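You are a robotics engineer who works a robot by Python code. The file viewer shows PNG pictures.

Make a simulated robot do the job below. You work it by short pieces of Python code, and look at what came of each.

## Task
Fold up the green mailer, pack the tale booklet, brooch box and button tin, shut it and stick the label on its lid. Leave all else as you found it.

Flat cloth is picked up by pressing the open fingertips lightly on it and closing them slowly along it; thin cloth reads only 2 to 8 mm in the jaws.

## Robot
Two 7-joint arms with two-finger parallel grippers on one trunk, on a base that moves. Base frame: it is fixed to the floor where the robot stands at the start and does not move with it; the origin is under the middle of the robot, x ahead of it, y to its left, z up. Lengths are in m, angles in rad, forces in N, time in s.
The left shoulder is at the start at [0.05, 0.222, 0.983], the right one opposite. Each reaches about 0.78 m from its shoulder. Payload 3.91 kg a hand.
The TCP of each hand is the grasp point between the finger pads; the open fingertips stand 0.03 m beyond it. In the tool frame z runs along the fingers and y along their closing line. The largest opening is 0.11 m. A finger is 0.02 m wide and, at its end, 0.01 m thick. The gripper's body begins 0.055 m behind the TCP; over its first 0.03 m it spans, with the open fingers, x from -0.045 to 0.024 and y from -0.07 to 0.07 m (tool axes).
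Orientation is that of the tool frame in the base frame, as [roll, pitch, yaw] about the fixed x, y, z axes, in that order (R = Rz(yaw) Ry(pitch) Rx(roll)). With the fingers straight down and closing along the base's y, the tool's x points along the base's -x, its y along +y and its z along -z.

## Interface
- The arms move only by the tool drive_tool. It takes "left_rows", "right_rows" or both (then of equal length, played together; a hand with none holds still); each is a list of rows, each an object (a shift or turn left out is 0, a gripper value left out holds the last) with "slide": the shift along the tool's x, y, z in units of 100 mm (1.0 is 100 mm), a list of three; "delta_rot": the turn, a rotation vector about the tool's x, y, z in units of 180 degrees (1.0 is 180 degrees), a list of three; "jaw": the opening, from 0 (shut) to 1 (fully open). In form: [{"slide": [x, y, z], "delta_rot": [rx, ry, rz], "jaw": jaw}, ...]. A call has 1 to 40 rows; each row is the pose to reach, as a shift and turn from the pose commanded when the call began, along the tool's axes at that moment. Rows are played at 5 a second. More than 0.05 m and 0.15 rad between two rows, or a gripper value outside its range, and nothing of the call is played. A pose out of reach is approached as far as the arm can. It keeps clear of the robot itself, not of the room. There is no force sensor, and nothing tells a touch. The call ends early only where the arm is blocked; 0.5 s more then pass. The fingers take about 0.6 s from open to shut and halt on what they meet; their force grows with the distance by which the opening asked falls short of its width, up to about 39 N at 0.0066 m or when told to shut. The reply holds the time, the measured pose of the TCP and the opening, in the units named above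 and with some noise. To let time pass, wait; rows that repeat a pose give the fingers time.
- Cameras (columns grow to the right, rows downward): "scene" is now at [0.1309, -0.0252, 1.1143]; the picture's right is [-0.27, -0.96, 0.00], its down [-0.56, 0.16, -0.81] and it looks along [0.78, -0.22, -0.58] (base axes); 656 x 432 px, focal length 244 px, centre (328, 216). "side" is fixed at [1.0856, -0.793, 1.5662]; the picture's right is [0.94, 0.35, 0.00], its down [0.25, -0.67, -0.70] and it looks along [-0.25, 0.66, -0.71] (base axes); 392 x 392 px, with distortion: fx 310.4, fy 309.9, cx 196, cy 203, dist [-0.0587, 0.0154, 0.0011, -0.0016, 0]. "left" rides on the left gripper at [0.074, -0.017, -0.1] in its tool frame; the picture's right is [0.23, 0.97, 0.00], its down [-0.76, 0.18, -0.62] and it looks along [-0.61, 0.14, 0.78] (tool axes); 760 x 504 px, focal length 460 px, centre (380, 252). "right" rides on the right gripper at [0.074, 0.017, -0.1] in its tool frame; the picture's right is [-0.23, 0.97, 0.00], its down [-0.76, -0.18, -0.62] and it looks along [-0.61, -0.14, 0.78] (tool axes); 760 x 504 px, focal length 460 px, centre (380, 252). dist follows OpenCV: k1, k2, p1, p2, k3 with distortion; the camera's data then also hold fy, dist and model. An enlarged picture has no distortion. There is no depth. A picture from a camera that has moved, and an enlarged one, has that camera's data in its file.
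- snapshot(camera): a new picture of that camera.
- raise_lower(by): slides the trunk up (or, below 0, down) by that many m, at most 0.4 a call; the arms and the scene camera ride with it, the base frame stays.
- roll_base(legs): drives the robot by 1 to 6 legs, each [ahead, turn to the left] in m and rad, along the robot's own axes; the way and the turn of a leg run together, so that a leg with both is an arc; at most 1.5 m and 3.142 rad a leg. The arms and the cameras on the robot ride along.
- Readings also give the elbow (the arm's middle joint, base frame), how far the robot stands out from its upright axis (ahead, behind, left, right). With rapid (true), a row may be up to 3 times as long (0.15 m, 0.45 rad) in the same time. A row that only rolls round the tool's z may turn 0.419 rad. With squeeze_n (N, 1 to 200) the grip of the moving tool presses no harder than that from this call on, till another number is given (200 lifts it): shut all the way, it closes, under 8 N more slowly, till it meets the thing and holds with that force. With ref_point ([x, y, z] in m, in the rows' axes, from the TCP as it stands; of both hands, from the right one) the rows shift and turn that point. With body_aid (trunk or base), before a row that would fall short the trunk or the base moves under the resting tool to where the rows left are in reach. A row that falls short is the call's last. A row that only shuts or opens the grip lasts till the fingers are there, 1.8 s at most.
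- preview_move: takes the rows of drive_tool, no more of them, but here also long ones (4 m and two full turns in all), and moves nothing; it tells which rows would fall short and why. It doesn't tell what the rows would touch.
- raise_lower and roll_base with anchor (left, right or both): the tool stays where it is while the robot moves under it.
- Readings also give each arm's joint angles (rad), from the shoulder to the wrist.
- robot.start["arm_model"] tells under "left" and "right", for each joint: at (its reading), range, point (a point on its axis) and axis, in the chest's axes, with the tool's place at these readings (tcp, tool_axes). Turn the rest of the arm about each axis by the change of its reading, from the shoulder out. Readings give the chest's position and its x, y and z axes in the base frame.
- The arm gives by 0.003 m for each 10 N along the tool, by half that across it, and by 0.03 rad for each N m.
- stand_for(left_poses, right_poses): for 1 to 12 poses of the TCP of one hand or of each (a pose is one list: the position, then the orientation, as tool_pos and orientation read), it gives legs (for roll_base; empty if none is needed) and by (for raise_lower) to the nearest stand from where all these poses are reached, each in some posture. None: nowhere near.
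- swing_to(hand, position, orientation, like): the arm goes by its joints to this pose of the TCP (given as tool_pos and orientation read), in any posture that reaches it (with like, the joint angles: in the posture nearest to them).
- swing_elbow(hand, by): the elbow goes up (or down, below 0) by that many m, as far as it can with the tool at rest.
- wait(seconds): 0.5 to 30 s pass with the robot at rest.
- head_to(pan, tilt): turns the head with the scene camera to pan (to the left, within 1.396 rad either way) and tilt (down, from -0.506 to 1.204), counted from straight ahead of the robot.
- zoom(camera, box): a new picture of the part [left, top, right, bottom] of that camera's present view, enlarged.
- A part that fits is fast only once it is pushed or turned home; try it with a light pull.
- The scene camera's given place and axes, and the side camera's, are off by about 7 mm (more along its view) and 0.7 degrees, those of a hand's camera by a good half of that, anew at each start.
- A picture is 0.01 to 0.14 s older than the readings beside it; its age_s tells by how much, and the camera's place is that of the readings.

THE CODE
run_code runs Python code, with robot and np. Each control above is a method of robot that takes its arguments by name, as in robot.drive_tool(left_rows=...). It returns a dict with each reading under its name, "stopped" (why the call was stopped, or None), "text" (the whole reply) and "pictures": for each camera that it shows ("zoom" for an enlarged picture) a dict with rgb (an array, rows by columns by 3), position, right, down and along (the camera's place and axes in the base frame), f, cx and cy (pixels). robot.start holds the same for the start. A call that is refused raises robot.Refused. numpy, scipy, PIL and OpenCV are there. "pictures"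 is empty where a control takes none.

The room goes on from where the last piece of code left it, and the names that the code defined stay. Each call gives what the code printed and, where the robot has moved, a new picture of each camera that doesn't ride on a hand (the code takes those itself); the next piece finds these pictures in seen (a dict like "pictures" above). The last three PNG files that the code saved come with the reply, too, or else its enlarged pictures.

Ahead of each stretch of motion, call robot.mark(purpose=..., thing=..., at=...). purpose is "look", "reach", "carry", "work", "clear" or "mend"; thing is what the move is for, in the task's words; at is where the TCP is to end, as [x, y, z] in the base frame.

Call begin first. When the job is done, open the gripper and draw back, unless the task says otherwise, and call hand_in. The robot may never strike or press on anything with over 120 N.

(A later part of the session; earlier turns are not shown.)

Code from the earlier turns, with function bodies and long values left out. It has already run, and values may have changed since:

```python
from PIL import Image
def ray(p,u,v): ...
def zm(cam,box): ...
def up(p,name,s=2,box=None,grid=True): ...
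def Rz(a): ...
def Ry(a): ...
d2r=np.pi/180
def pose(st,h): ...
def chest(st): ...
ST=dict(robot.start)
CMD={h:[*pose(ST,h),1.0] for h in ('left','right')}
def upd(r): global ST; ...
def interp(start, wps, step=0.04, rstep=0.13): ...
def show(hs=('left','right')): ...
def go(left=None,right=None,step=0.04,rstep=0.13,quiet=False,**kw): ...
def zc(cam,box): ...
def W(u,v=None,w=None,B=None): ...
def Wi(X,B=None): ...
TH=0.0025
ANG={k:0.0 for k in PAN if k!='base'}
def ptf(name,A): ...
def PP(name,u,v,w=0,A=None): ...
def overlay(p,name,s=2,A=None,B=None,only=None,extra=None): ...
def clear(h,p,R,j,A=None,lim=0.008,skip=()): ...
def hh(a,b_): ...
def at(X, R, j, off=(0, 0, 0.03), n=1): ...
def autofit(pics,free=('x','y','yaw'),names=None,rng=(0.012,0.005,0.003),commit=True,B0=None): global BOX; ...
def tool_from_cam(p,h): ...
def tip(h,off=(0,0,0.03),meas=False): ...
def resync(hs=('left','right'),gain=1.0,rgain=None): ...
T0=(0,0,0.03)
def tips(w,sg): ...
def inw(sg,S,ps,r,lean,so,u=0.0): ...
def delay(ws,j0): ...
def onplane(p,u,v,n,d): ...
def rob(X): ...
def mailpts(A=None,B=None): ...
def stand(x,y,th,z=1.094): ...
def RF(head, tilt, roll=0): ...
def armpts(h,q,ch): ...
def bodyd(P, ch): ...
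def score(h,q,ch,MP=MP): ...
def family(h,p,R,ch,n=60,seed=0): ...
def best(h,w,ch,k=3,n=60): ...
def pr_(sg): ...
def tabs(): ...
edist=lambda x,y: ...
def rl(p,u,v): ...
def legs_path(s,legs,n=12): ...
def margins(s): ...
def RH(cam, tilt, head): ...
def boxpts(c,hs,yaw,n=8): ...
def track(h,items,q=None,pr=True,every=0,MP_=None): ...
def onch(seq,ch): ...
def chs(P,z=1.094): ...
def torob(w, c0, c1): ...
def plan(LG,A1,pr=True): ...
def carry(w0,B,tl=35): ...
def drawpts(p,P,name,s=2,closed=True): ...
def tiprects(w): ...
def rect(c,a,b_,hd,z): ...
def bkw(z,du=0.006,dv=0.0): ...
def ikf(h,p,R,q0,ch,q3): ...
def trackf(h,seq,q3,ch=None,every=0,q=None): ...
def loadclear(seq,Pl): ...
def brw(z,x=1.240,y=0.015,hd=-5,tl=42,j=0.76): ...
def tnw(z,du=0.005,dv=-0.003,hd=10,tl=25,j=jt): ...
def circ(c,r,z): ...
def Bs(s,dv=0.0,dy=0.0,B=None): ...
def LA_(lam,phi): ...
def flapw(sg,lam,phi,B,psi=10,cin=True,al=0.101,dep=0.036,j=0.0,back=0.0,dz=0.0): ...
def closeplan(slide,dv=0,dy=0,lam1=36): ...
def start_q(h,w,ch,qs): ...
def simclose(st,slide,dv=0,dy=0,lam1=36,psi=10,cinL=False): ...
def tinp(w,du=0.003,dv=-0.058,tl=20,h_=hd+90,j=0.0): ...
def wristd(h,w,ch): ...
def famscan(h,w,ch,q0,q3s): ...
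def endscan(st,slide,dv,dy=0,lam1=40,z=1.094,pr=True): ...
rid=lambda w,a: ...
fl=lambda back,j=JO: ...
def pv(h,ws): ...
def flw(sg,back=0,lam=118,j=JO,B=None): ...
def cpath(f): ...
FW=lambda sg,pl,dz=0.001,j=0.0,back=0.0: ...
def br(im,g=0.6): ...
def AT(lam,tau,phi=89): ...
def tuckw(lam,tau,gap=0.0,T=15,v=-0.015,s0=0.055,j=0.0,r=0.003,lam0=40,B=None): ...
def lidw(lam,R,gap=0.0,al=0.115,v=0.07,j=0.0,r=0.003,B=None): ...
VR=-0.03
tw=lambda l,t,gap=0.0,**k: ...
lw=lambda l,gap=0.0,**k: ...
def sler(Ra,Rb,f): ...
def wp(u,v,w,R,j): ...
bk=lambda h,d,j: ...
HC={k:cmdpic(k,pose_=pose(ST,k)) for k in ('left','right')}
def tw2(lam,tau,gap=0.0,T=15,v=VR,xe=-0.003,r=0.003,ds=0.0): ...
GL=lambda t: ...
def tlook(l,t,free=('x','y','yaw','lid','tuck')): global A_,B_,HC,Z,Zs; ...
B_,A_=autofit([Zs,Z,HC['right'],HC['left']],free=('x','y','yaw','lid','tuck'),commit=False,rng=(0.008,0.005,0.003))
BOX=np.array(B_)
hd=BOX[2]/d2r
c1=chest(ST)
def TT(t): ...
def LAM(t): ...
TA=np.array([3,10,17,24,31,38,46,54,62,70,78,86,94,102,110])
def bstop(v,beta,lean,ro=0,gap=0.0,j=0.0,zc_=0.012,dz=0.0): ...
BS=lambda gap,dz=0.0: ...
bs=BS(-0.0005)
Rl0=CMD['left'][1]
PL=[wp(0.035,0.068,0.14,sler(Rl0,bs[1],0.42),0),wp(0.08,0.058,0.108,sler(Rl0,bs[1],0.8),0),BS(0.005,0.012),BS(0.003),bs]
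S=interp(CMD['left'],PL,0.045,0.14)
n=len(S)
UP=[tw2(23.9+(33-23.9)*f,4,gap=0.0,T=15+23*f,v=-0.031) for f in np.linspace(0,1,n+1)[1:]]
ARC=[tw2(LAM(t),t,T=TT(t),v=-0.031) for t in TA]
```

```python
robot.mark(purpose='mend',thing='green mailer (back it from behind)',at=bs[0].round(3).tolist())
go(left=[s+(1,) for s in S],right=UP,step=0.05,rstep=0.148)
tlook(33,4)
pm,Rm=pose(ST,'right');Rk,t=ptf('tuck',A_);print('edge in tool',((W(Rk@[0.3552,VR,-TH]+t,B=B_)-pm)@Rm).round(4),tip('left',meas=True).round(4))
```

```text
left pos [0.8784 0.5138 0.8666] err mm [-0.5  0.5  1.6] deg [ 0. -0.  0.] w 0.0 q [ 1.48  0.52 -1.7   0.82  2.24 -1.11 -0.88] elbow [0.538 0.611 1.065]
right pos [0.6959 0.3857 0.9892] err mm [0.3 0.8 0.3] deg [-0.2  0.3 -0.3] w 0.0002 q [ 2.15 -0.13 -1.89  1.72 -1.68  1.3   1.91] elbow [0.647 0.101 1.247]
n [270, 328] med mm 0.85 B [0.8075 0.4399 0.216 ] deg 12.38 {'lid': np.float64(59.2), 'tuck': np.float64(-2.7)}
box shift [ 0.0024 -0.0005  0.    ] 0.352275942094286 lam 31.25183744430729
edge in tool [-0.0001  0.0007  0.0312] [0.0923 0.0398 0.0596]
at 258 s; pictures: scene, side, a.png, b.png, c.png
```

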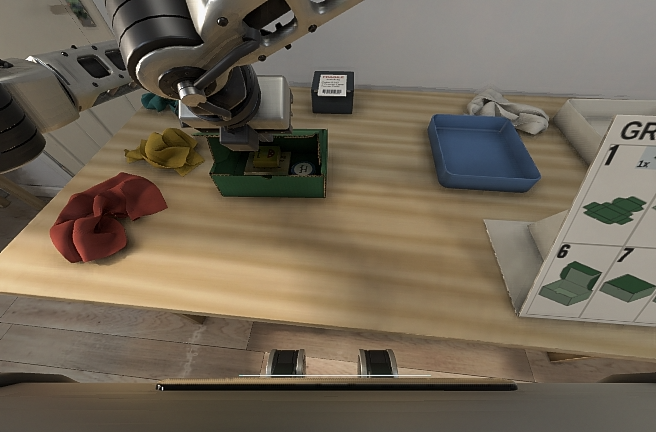

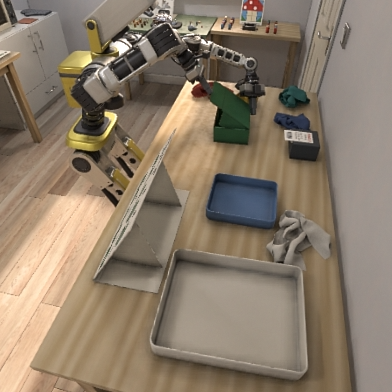

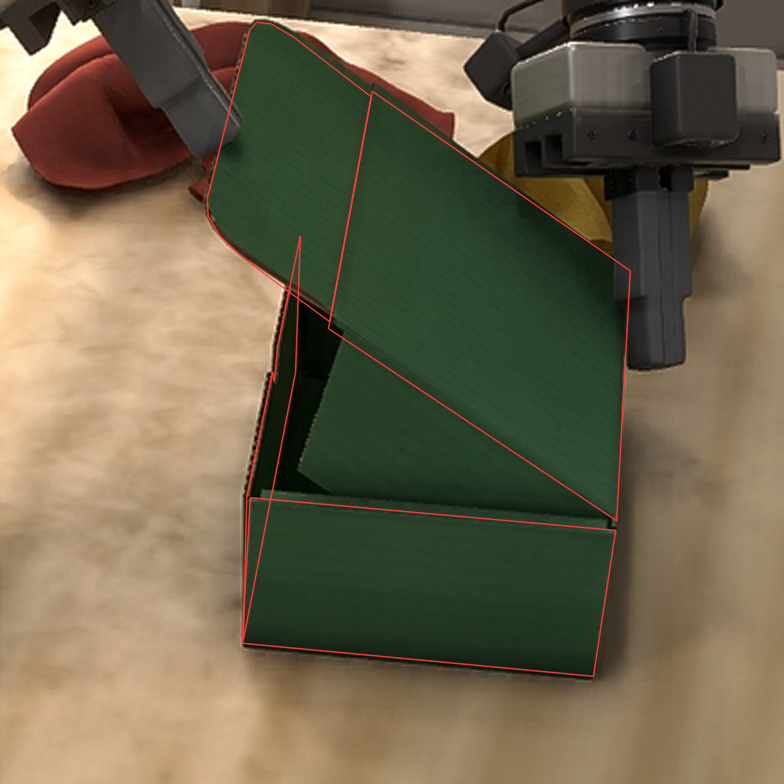

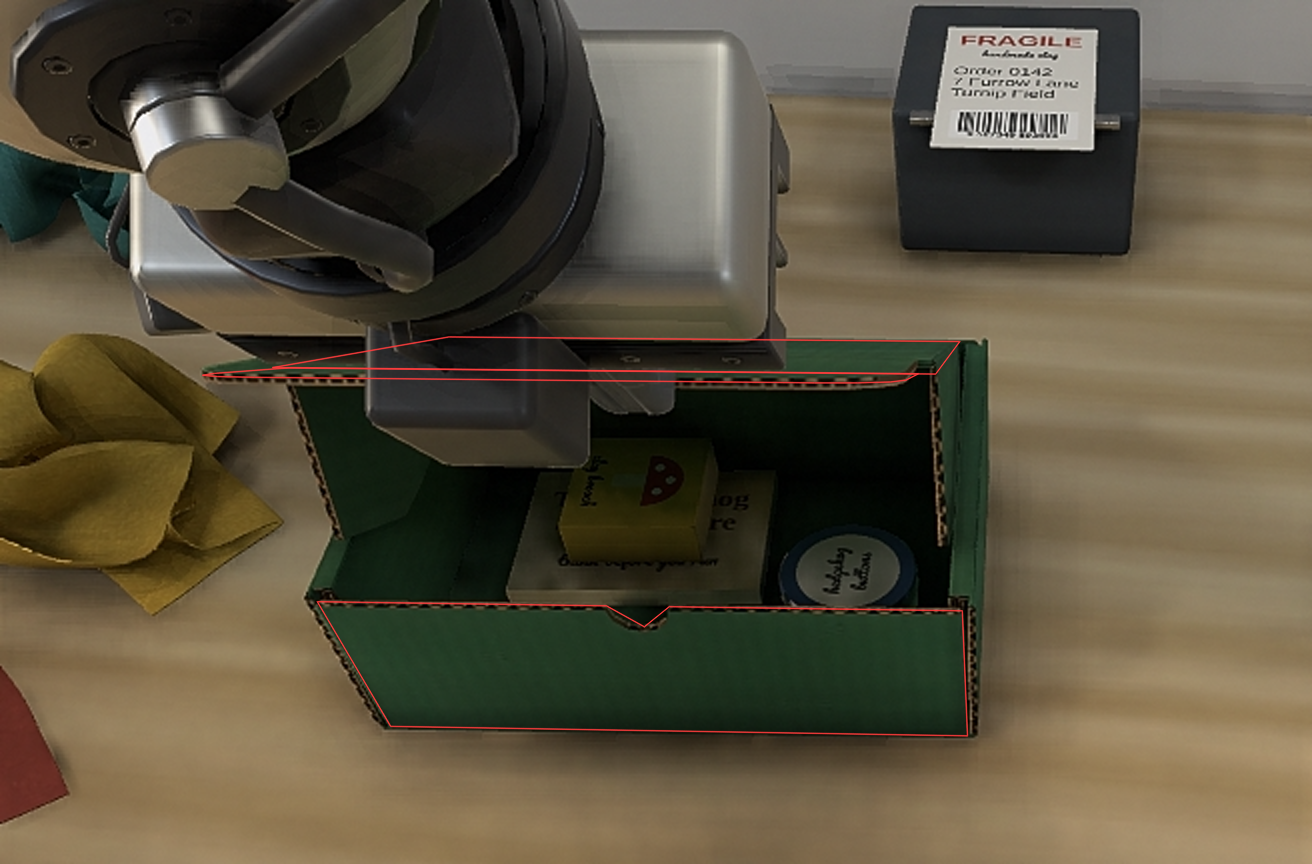

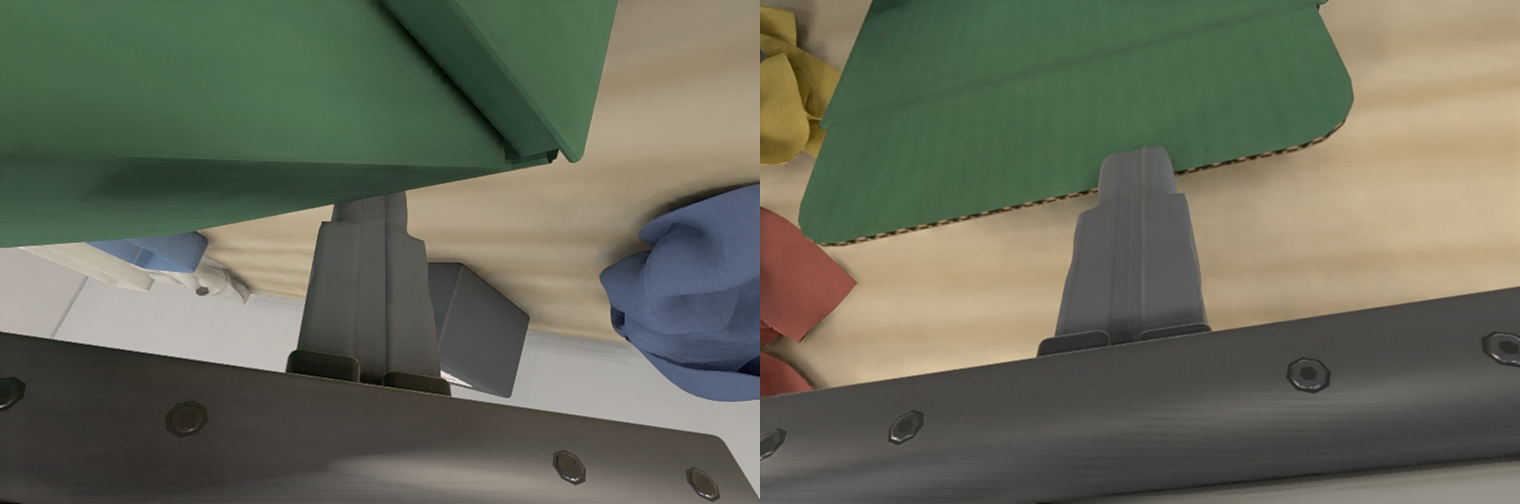

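```python
BOX=np.array(B_);hd=BOX[2]/d2r
def arcw(l,t,comp=None,T=None,**k):
    w=tw2(l,t,T=TT(t) if T is None else T,v=-0.031,xe=-0.001,**k);e=w[0]+w[1]@np.array(T0);d=W(0.075,-0.031,0.069)-e;d/=np.linalg.norm(d)
    c=float(np.interp(t,[8,24,50,80],[0,0.0025,0.0025,0.0012])) if comp is None else comp
    return (w[0]+d*c,)+w[1:]
print(tip('right').round(4),Wi(arcw(32.6,3)[0]+arcw(32.6,3)[1]@np.array(T0)).round(4))
def LAM(t): return 32.6-1.6*t/110
robot.mark(purpose='work',thing='green mailer tuck flap',at=arcw(31,110)[0].round(3).tolist())
go(right=[arcw(LAM(t),t) for t in TA[1:8]]);show(('left',))
tlook(31,50)
pm,Rm=pose(ST,'right');Rk,t=ptf('tuck',A_);print('edge in tool',((W(Rk@[0.3552,VR,-TH]+t,B=B_)-pm)@Rm).round(4),tip('left',meas=True).round(4))
```

```text
[-0.1026 -0.0298  0.1823] [-0.1018 -0.031   0.1808]
right pos [0.6923 0.3827 0.9339] err mm [-4.2 -1.1  3. ] deg [-0.3  0.8  0. ] w 0.0002 q [ 2.02 -0.14 -1.94  1.69 -1.67  1.24  1.88] elbow [0.663 0.107 1.217]
left pos [0.8795 0.5175 0.8663] err mm [0.6 4.2 1.3] deg [ 0.5 -0.5  0.4] w 0.0 q [ 1.49  0.52 -1.7   0.81  2.24 -1.1  -0.88] elbow [0.538 0.609 1.067]
n [306, 232] med mm 1.06 B [0.8131 0.4383 0.276 ] deg 15.81 {'lid': np.float64(68.0), 'tuck': np.float64(26.5)}
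box shift [ 0.0051 -0.0028  0.    ] 3.438556191349404 lam 22.50979451293655
edge in tool [-0.0073  0.0089  0.0301] [0.0923 0.0433 0.0592]
at 260 s; pictures: scene, side, a.png, b.png, c.png
```

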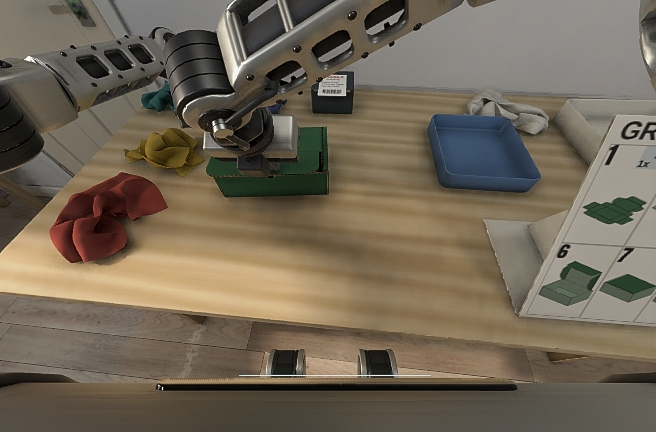

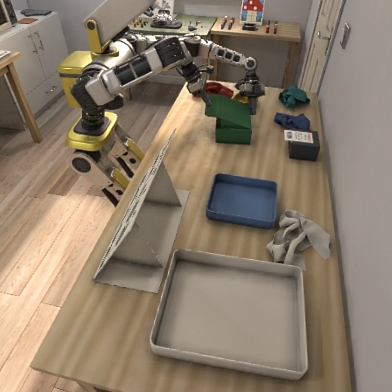

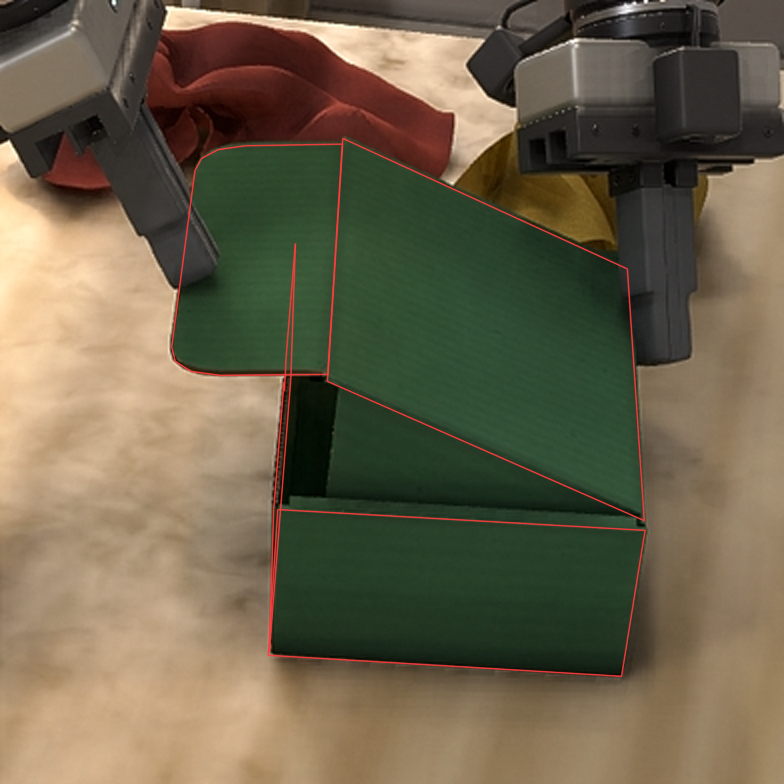

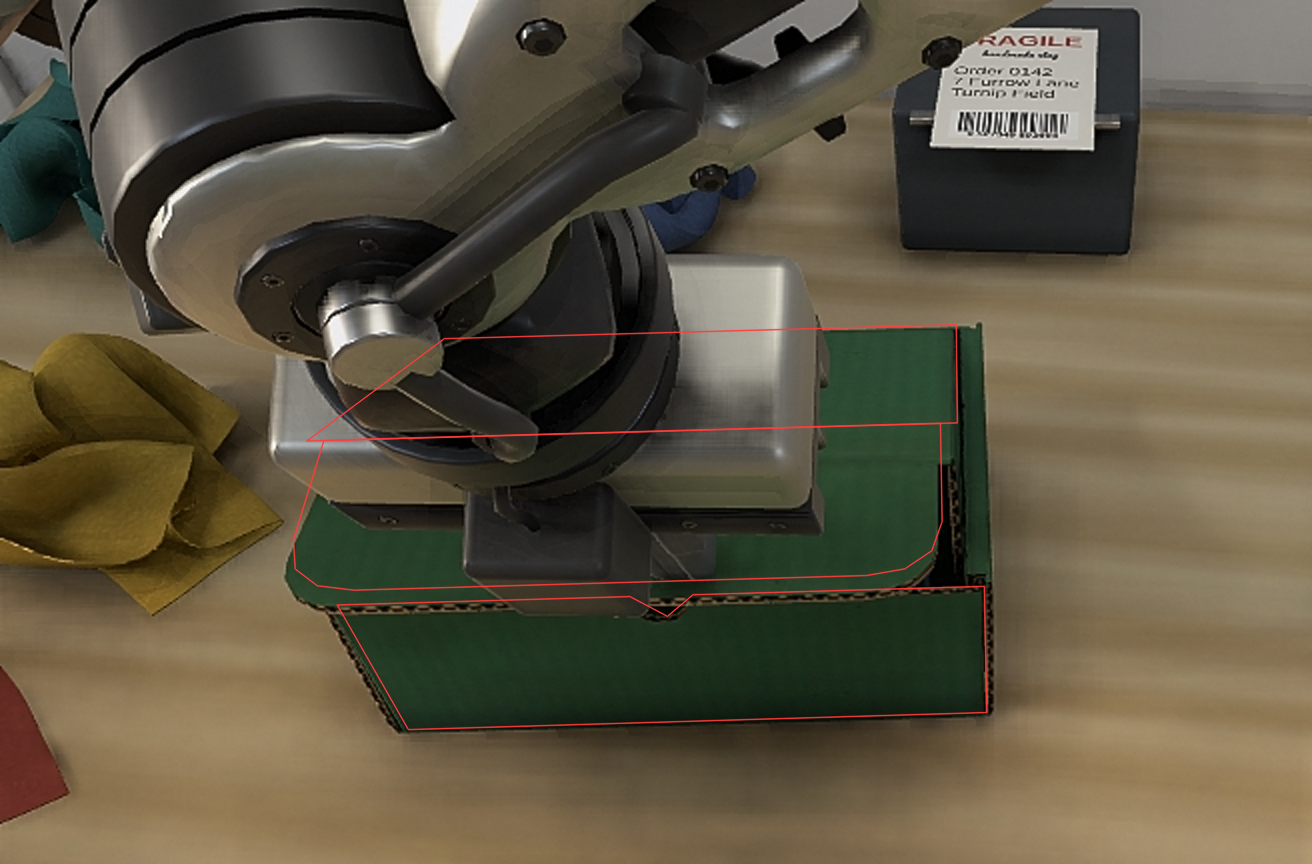

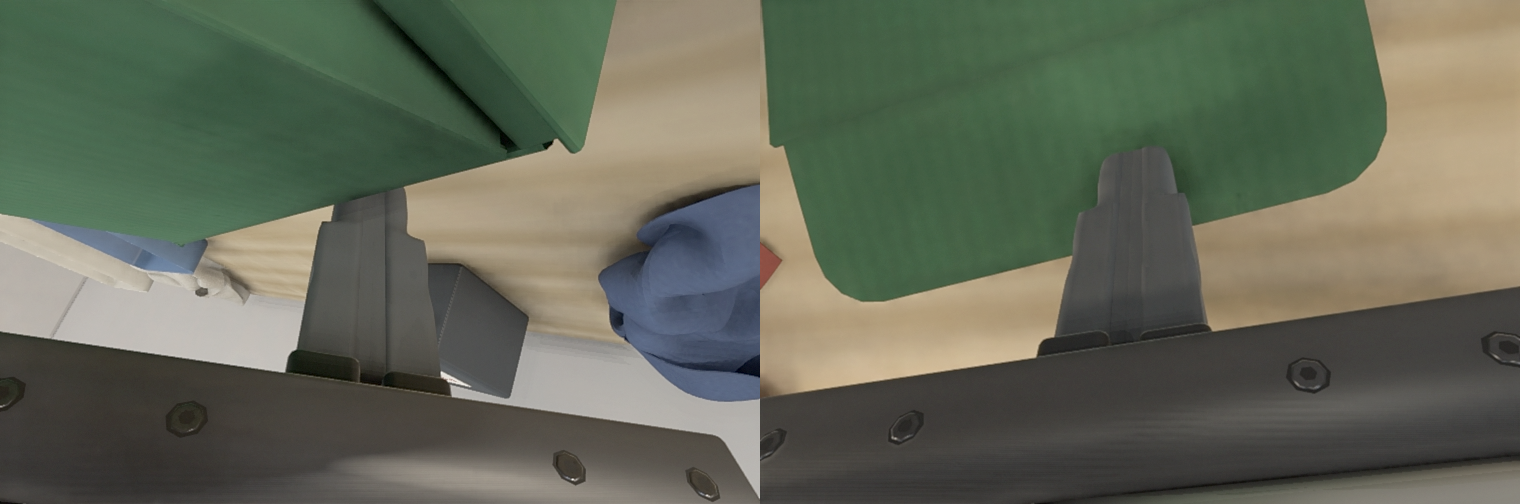

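```python
BOX=np.array(B_);ANG.update(A_)
Zs=zc('side',[190,80,265,155]);Z=zc('scene',[170,70,370,220])
for pics in ([Zs],[Zs,HC['right']],[Z],):
    B2,A2=autofit(pics,free=('x','y','yaw','lid','tuck'),commit=False,rng=(0.008,0.005,0.003));print('  lam',180-A2['B']-A2['lid'])
    Rk,t=ptf('tuck',A2);print('  edge in tool',((W(Rk@[0.3552,VR+0.009,-TH]+t,B=B2)-pm)@Rm).round(4))
p=HC['right']
for uv in ((1070-760,256),(1195-760,227)):
    X=onplane(p,*uv,pm+Rm@np.array([0,0,0.03]),Rm[:,2]) if False else None
    d=ray(p,*uv);o=np.array(p['position']);d=d[1] if isinstance(d,tuple) else d
    s=((pm+Rm[:,2]*0.03-o)@Rm[:,2])/(d@Rm[:,2]);print(((o+s*d-pm)@Rm).round(4))
Za=zc('side',[200,96,222,118]);up(Za,'a.png',2);Image.fromarray(br(Z['rgb'])).resize((1312,864),Image.BICUBIC).save('b.png')
Zr=zm('right',[300,110,480,290]);Image.fromarray(br(Zr['rgb'])).save('c.png')
print(ST['chest position'],ST['chest axes'])
```

```text
n [304] med mm 0.83 B [0.8109 0.4352 0.2842] deg 16.28 {'lid': np.float64(72.3), 'tuck': np.float64(12.5)}
  lam 18.206675553066802
  edge in tool [-0.0125  0.0037  0.0262]
n [302, 7] med mm 0.88 B [0.8109 0.4353 0.2838] deg 16.26 {'lid': np.float64(72.3), 'tuck': np.float64(11.9)}
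  lam 18.17049734116165
  edge in tool [-0.0123  0.0035  0.0258]
n [283] med mm 0.99 B [0.8109 0.4379 0.2649] deg 15.18 {'lid': np.float64(72.7), 'tuck': np.float64(14.3)}
  lam 17.80058645791823
  edge in tool [-0.0148 -0.0014  0.029 ]
[-0.0247 -0.0314  0.03  ]
[-0.0222  0.0137  0.03  ]
[0.3194, 0.1888, 1.0917] [[0.9701, 0.2427, 0.0003], [-0.2427, 0.9701, -0.0001], [-0.0003, 0.0, 1.0]]
at 260 s; pictures: a.png, b.png, c.png
```

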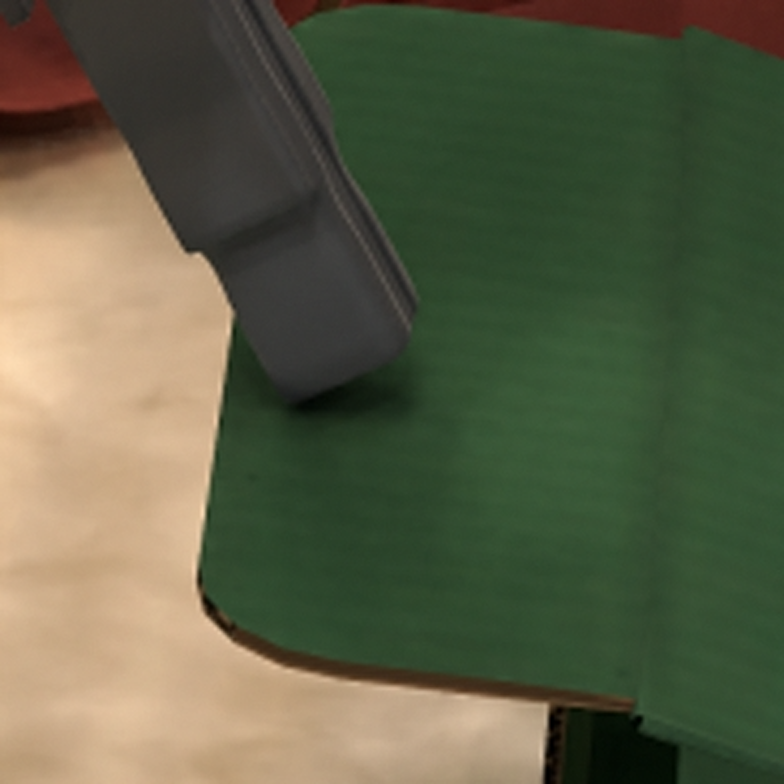

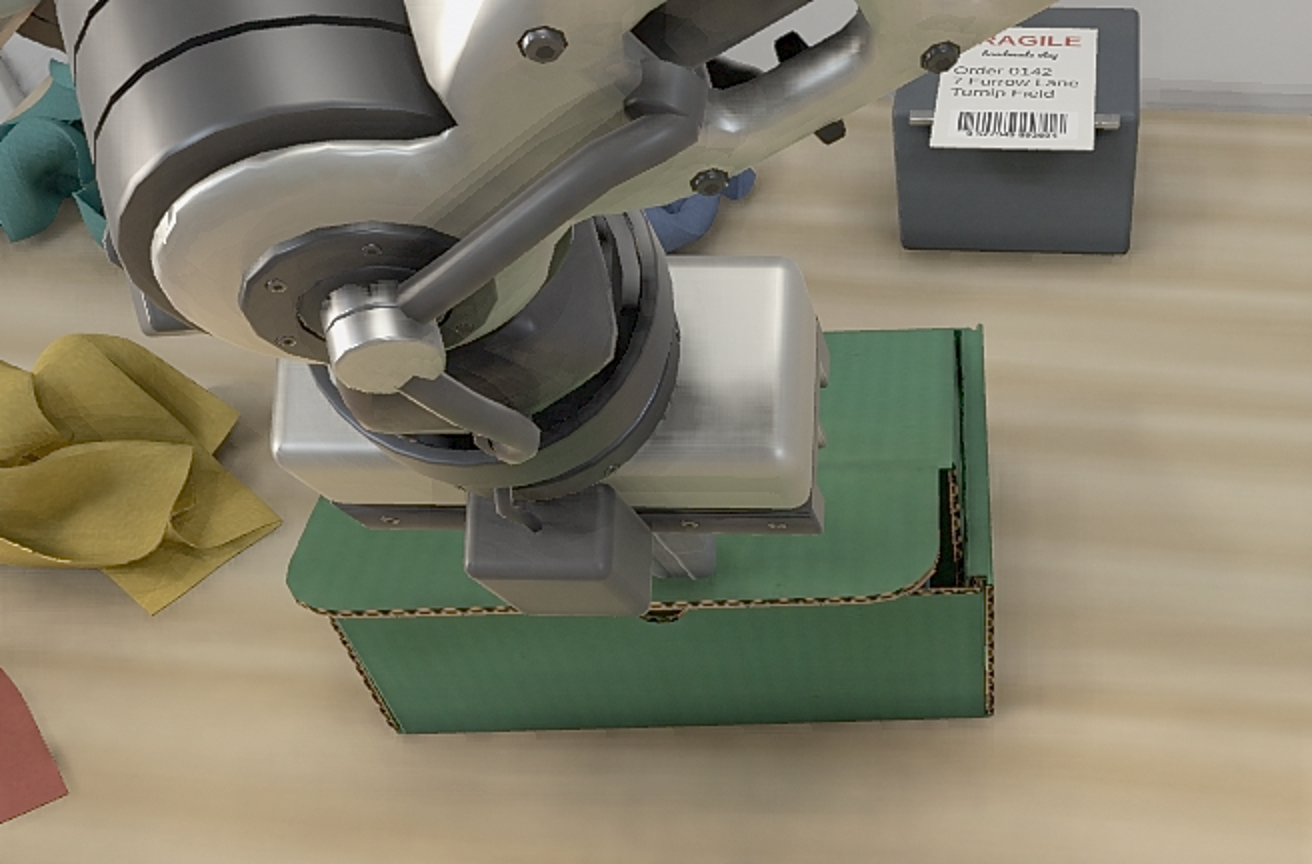

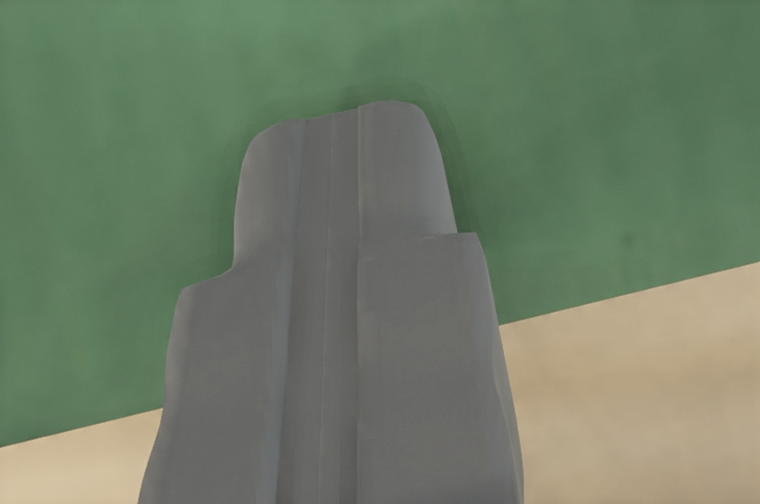

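```python
B2,A2=autofit([Zs,Z],free=('x','y','yaw','lid','tuck'),commit=False,rng=(0.008,0.005,0.003));BOX=np.array(B2);ANG.update(A2);hd=BOX[2]/d2r
r_=upd(robot.wait(seconds=0.5)) if False else None
for h in ('left','right'):
    t_,R2=tool_from_cam(robot.snapshot(camera=h)['pictures'][h],h);print(h,'now-cmd',((t_-CMD[h][0])*1000).round(1),Wi(t_+R2@np.array(T0)).round(4))
def cornw(lam,tau,s,T,v,j,gap=0.0):
    Rk,t=ptf('tuck',AT(lam,tau));return at(W(Rk@[0.2905+s,v,-TH-0.003-gap]+t),RF(hd,T),j,(-0.007,0,0.027))
print('cmd tip',tip('right').round(4),[Wi(w[0]+w[1]@np.array(T0)).round(4) for w in (cornw(18,13,0.056,32,-0.02,0),)])
JW=0.085/0.11;VC=0.008
def TT(t): return float(np.interp(t,[3,25,80,108],[36,52,52,20]))
def LAM(t): return float(np.interp(t,[0,10,110],[38,35.5,31]))
def arcw(l,t,comp=None,T=None,xe=-0.002,**k):
    w=tw2(l,t,T=TT(t) if T is None else T,v=VC,xe=xe,**k);e=w[0]+w[1]@np.array(T0);d=W(0.075,VC,0.069)-e;d/=np.linalg.norm(d)
    c=float(np.interp(t,[4,20,32,60,90],[0,0.006,0.007,0.004,0.0025])) if comp is None else comp
    return (w[0]+d*c,w[1],JW,1)
TA=np.array([2,7,13,19,25,31,38,46,54,62,70,78,84,90,96,102,108])
ARC=[arcw(LAM(t),t) for t in TA];c1=chest(ST)
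UP=[cornw(23,6,0.056,32,-0.019,0),cornw(30,3,0.056,33,-0.016,0.25),cornw(35,1,0.056,34,-0.005,0.55),cornw(38,1,0.057,34,VC,JW)]
track('right',onch([w[:3] for w in UP+ARC],c1),every=3,MP_=mailpts(AT(33,3)));print(pv('right',UP+ARC+[arcw(22,106,T=20)]))
print([hh(tuple(CMD['left']),w[:3])[0] for w in UP+ARC+[arcw(22,106,T=20)]])
print([(int(t),[c for c in clear('right',*w[:3],A=AT(LAM(t),t),lim=0.01) if '-' not in c[1] and c[:2]!=('tuck','tip+')]) for t,w in zip(TA,ARC)])
print([clear('left',*CMD['left'],A=AT(l,1),lim=0.012) for l in (38,42)])
```

```text
n [289, 250] med mm 0.93 B [0.8106 0.4374 0.2793] deg 16.0 {'lid': np.float64(72.9), 'tuck': np.float64(11.3)}
left now-cmd [-0.2  1.5  0.5] [0.0907 0.0382 0.0584]
right now-cmd [-0.2 -0.4  1.5] [-0.1097 -0.0215  0.1235]
cmd tip [-0.1093 -0.021   0.122 ] [array([-0.1107, -0.02  ,  0.124 ])]
    2 [ 2.1  -0.13 -1.87  1.58 -1.64  1.26  1.69] elbow [0.66 0.1  1.24] [-0.     0.173  0.166  0.121  0.274  0.009  0.217 -0.075]
    5 [ 2.14 -0.19 -1.88  1.63 -1.7   1.27  1.83] elbow [0.64 0.12 1.24] [-0.     0.186  0.172  0.108  0.216  0.001  0.199 -0.089]
    8 [ 2.17 -0.3  -2.    1.76 -1.95  1.29  2.15] elbow [0.63 0.14 1.24] [-0.     0.201  0.158  0.081  0.106  0.002  0.185 -0.104]
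    11 [ 2.12 -0.33 -2.05  1.76 -2.    1.28  2.21] elbow [0.63 0.15 1.23] [-0.     0.199  0.146  0.084  0.071  0.024  0.175 -0.02 ]
    14 [ 2.06 -0.36 -2.11  1.72 -2.05  1.25  2.25] elbow [0.63 0.16 1.21] [-0.     0.195  0.128  0.093  0.04   0.04   0.167 -0.022]
    17 [ 2.   -0.29 -2.09  1.61 -1.89  1.14  2.01] elbow [0.65 0.15 1.2 ] [-0.     0.177  0.096  0.119  0.112  0.015  0.157 -0.15 ]
    20 [ 1.88 -0.22 -1.98  1.31 -1.5   1.16  1.49] elbow [0.67 0.13 1.17] [-0.     0.149  0.072  0.14   0.183 -0.006  0.149 -0.173]
right 21 rows: ik -0.0002 arm-board 0.149 arm-mailer 0.072 body 0.081 lim 0.03 hand-mailer -0.010 hand-things 0.149 dq -0.17 
    q [ 1.88 -0.22 -1.98  1.31 -1.5   1.16  1.49] elbow [0.669 0.132 1.171]
every row is in reach
[137.7, 121.9, 103.3, 88.7, 102.4, 104.9, 106.1, 106.1, 107.0, 106.8, 107.0, 106.6, 105.2, 103.2, 100.6, 97.5, 94.0, 90.7, 87.1, 83.4, 76.4, 70.1]
[(2, []), (7, []), (13, []), (19, []), (25, []), (31, []), (38, []), (46, []), (54, []), (62, []), (70, []), (78, []), (84, []), (90, []), (96, []), (102, []), (108, [('tuck', 'fin+', 9.8)])]
[[('B', 'tip+', 5.7), ('B', 'fin+', 6.1), ('B', 'tip-', -2.3), ('B', 'fin-', 3.5), ('lid', 'tip+', 5.7), ('lid', 'fin+', 6.1), ('lid', 'tip-', -2.4), ('lid', 'fin-', 0.1), ('lid', 'rail', 4.2), ('lid', 'body', 11.4)], [('B', 'tip+', 5.7), ('B', 'fin+', 6.1), ('B', 'tip-', -2.3), ('B', 'fin-', 3.5), ('lid', 'tip+', 5.7), ('lid', 'fin+', 6.1), ('lid', 'tip-', -2.4), ('lid', 'fin-', -0.3), ('lid', 'rail', -0.2), ('lid', 'body', 5.1)]]
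at 260 s; pictures: scene, side
```

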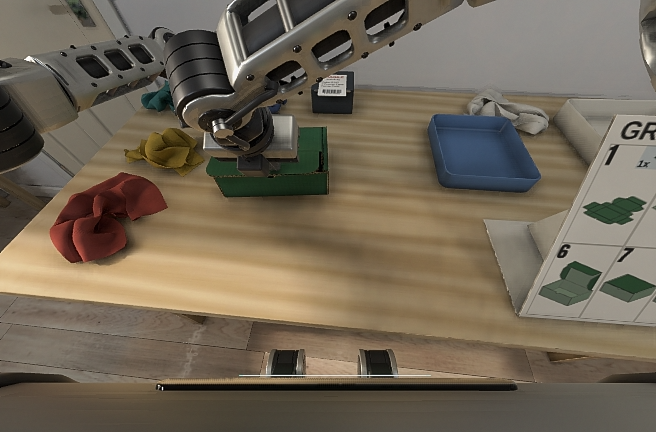

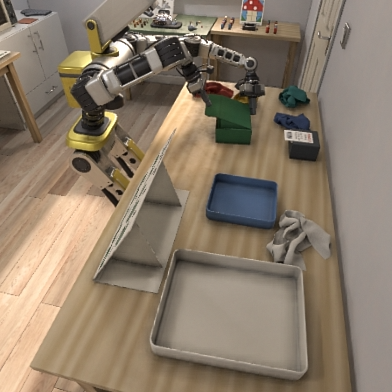

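```python
UP=[cornw(22,7,0.056,32,-0.02,0),cornw(27,4,0.056,33,-0.019,0.2),cornw(32,2,0.056,34,-0.012,0.45),cornw(35.5,1,0.057,35,-0.002,0.65),cornw(37,1,0.058,36,VC,JW)]
robot.mark(purpose='mend',thing='green mailer tuck flap',at=UP[-1][0].round(3).tolist())
go(right=UP)
tlook(36,1)
Zs=zc('side',[190,80,265,155]);Z=zc('scene',[170,70,370,220])
B_,A_=autofit([Zs,Z],free=('x','y','yaw','lid','tuck'),commit=False,rng=(0.006,0.004,0.003));print(180-A_['B']-A_['lid'])
pm,Rm=pose(ST,'right');Rk,t=ptf('tuck',A_);print('edge in tool',[((W(Rk@[0.3552,v,-TH]+t,B=B_)-pm)@Rm).round(4) for v in (-0.04,0.055)])
overlay(Zs,'a.png',2,A=A_,B=B_,only=('lid','tuck','F','SR'));overlay(HC['right'],'b.png',2,A=A_,B=B_,only=('lid','tuck'))
```

```text
right pos [0.7185 0.4195 1.0054] err mm [1.6 0.7 2.6] deg [-0.5  0.5 -0.4] w 0.0849 q [ 2.11 -0.18 -1.87  1.51 -1.64  1.27  1.68] elbow [0.647 0.115 1.236]
n [281, 357] med mm 0.87 B [0.8095 0.4375 0.281 ] deg 16.1 {'lid': np.float64(53.9), 'tuck': np.float64(2.4)}
box shift [-0.001   0.0004  0.    ] 0.10158983613126674 lam 36.644404851780685
n [275, 359] med mm 0.83 B [0.8095 0.4375 0.2811] deg 16.11 {'lid': np.float64(53.8), 'tuck': np.float64(2.4)}
36.654640874504366
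edge in tool [array([-0.018 ,  0.0478,  0.0235]), array([-0.0184, -0.0472,  0.0226])]
at 261 s; pictures: scene, side, c.png, a.png, b.png
```

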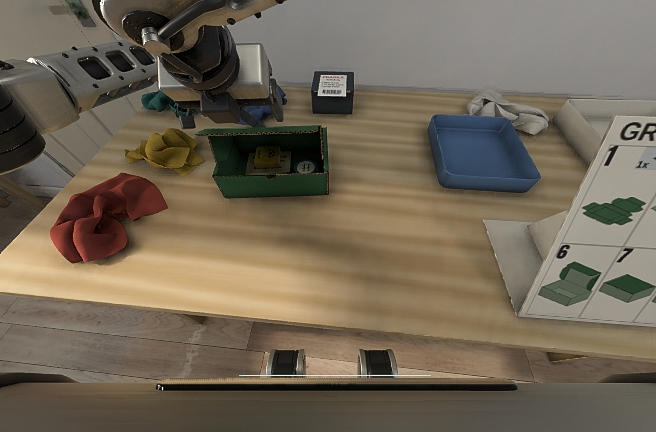

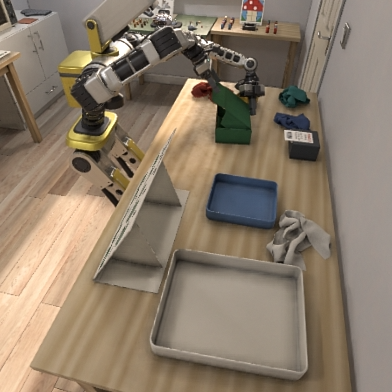

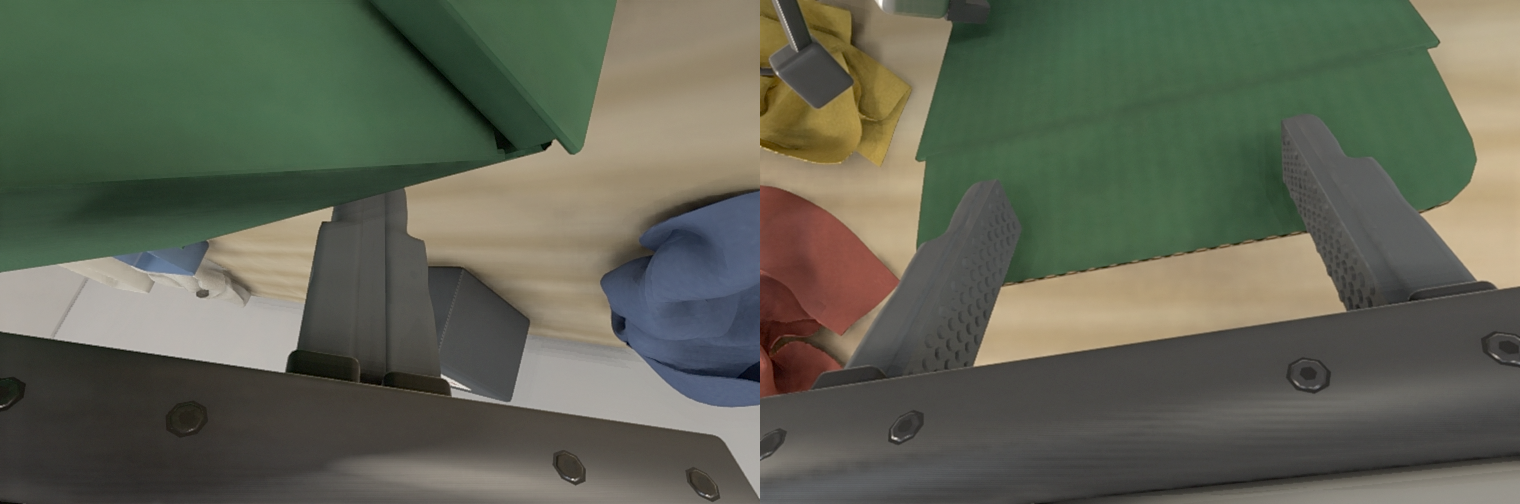

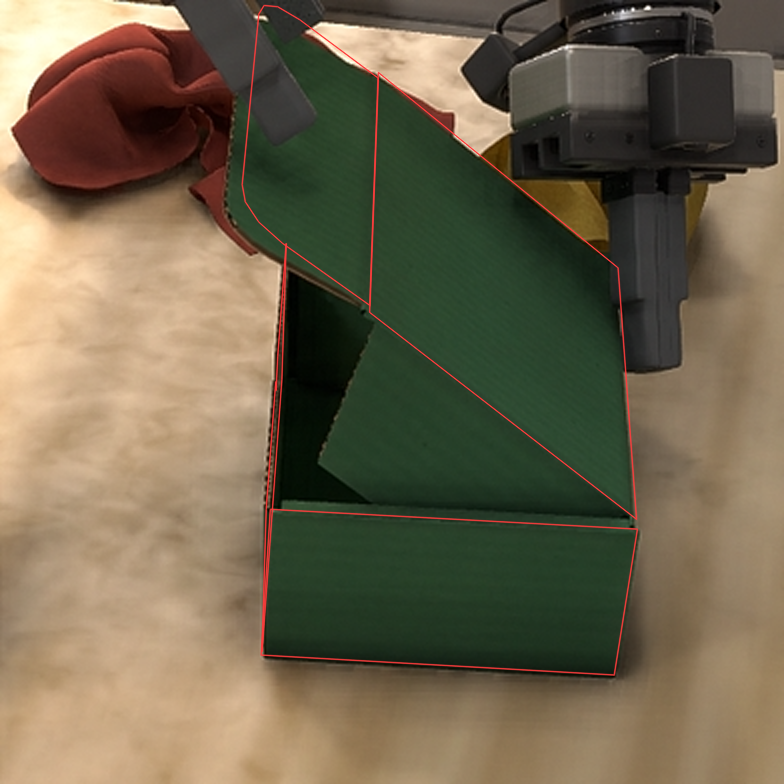

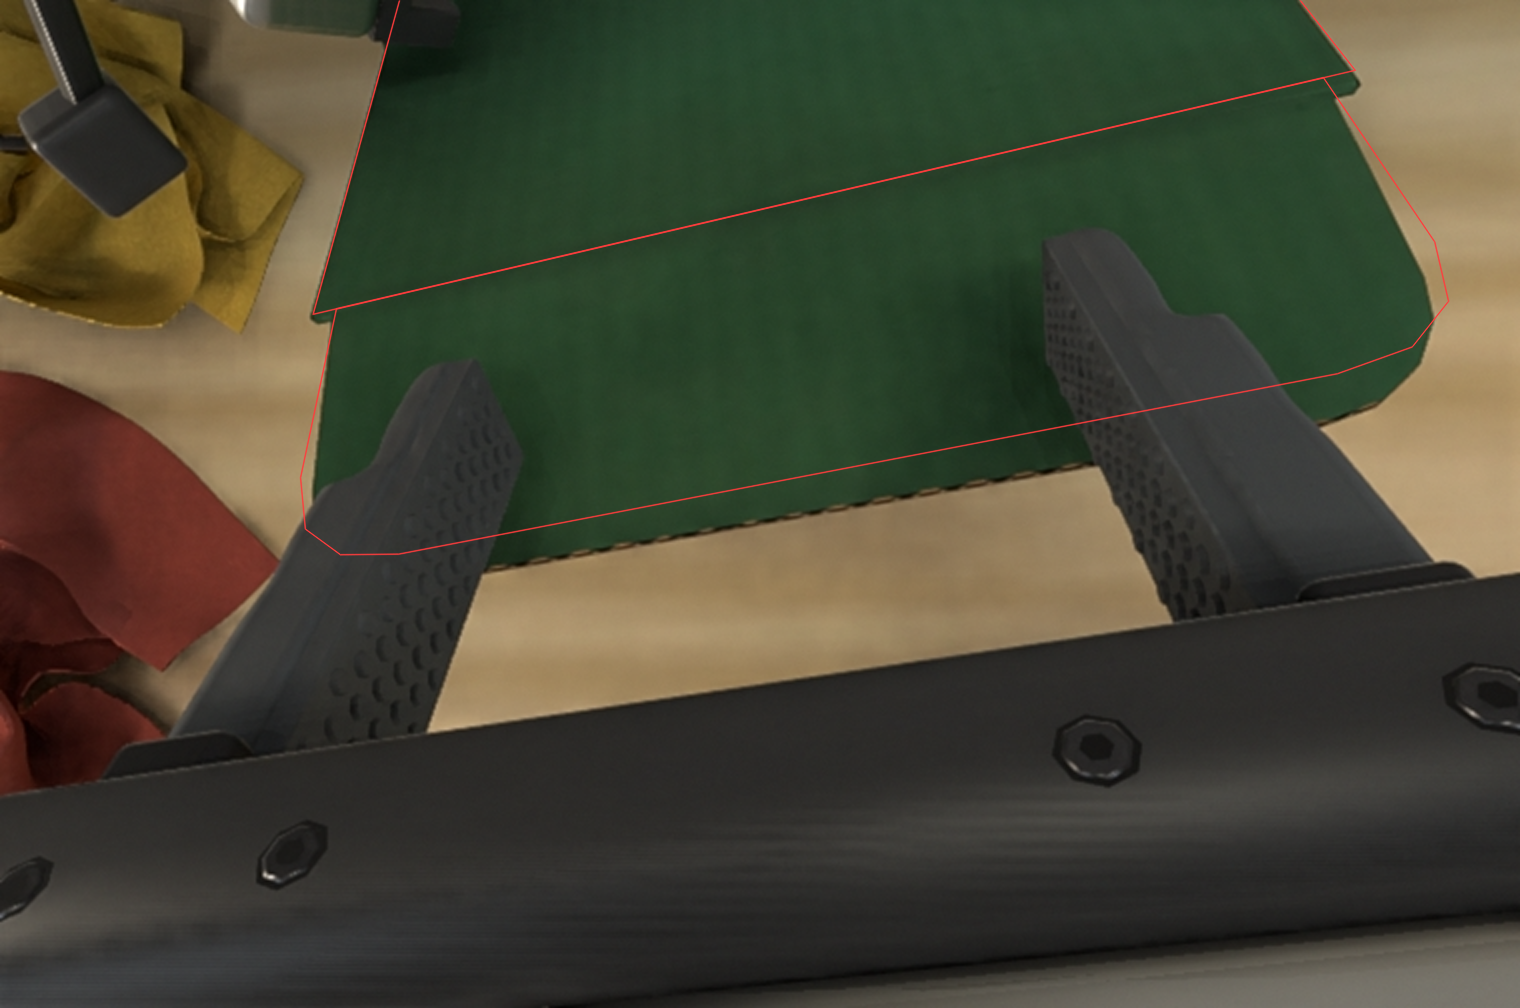

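```python
BOX=np.array(B_);ANG.update(AT(36.6,11));hd=BOX[2]/d2r
B_,A_=autofit([Zs,Z],free=('x','y','yaw','lid','tuck'),commit=False,rng=(0.006,0.004,0.003));print(180-A_['B']-A_['lid'])
resync(('right',),gain=0.8)
pm,Rm=pose(ST,'right');Rk,t=ptf('tuck',A_);print('edge in tool',[((W(Rk@[0.3552,v,-TH]+t,B=B_)-pm)@Rm).round(4) for v in (-0.04,0.055)])
overlay(Zs,'a.png',2,A=A_,B=B_,only=('lid','tuck','F','SR'));overlay(Z,'c.png',2,A=A_,B=B_,only=('lid','tuck','F'))
drawpts(HC['right'],[[W(Rk@[0.3552,v,-TH]+t,B=B_) for v in (-0.077,0.077)],[W(Rk@[0.2905,v,-TH]+t,B=B_) for v in (-0.1,0.1)]],'b.png',2,False)
```

```text
n [307, 370] med mm 0.9 B [0.8094 0.4374 0.2807] deg 16.09 {'lid': np.float64(54.7), 'tuck': np.float64(8.4)}
35.778701783740466
right resync [1.7 0.7 2.2] [-0.54  0.45 -0.23]
edge in tool [array([-0.0274,  0.0478,  0.0272]), array([-0.0277, -0.0472,  0.0262])]
at 261 s; pictures: a.png, c.png, b.png
```

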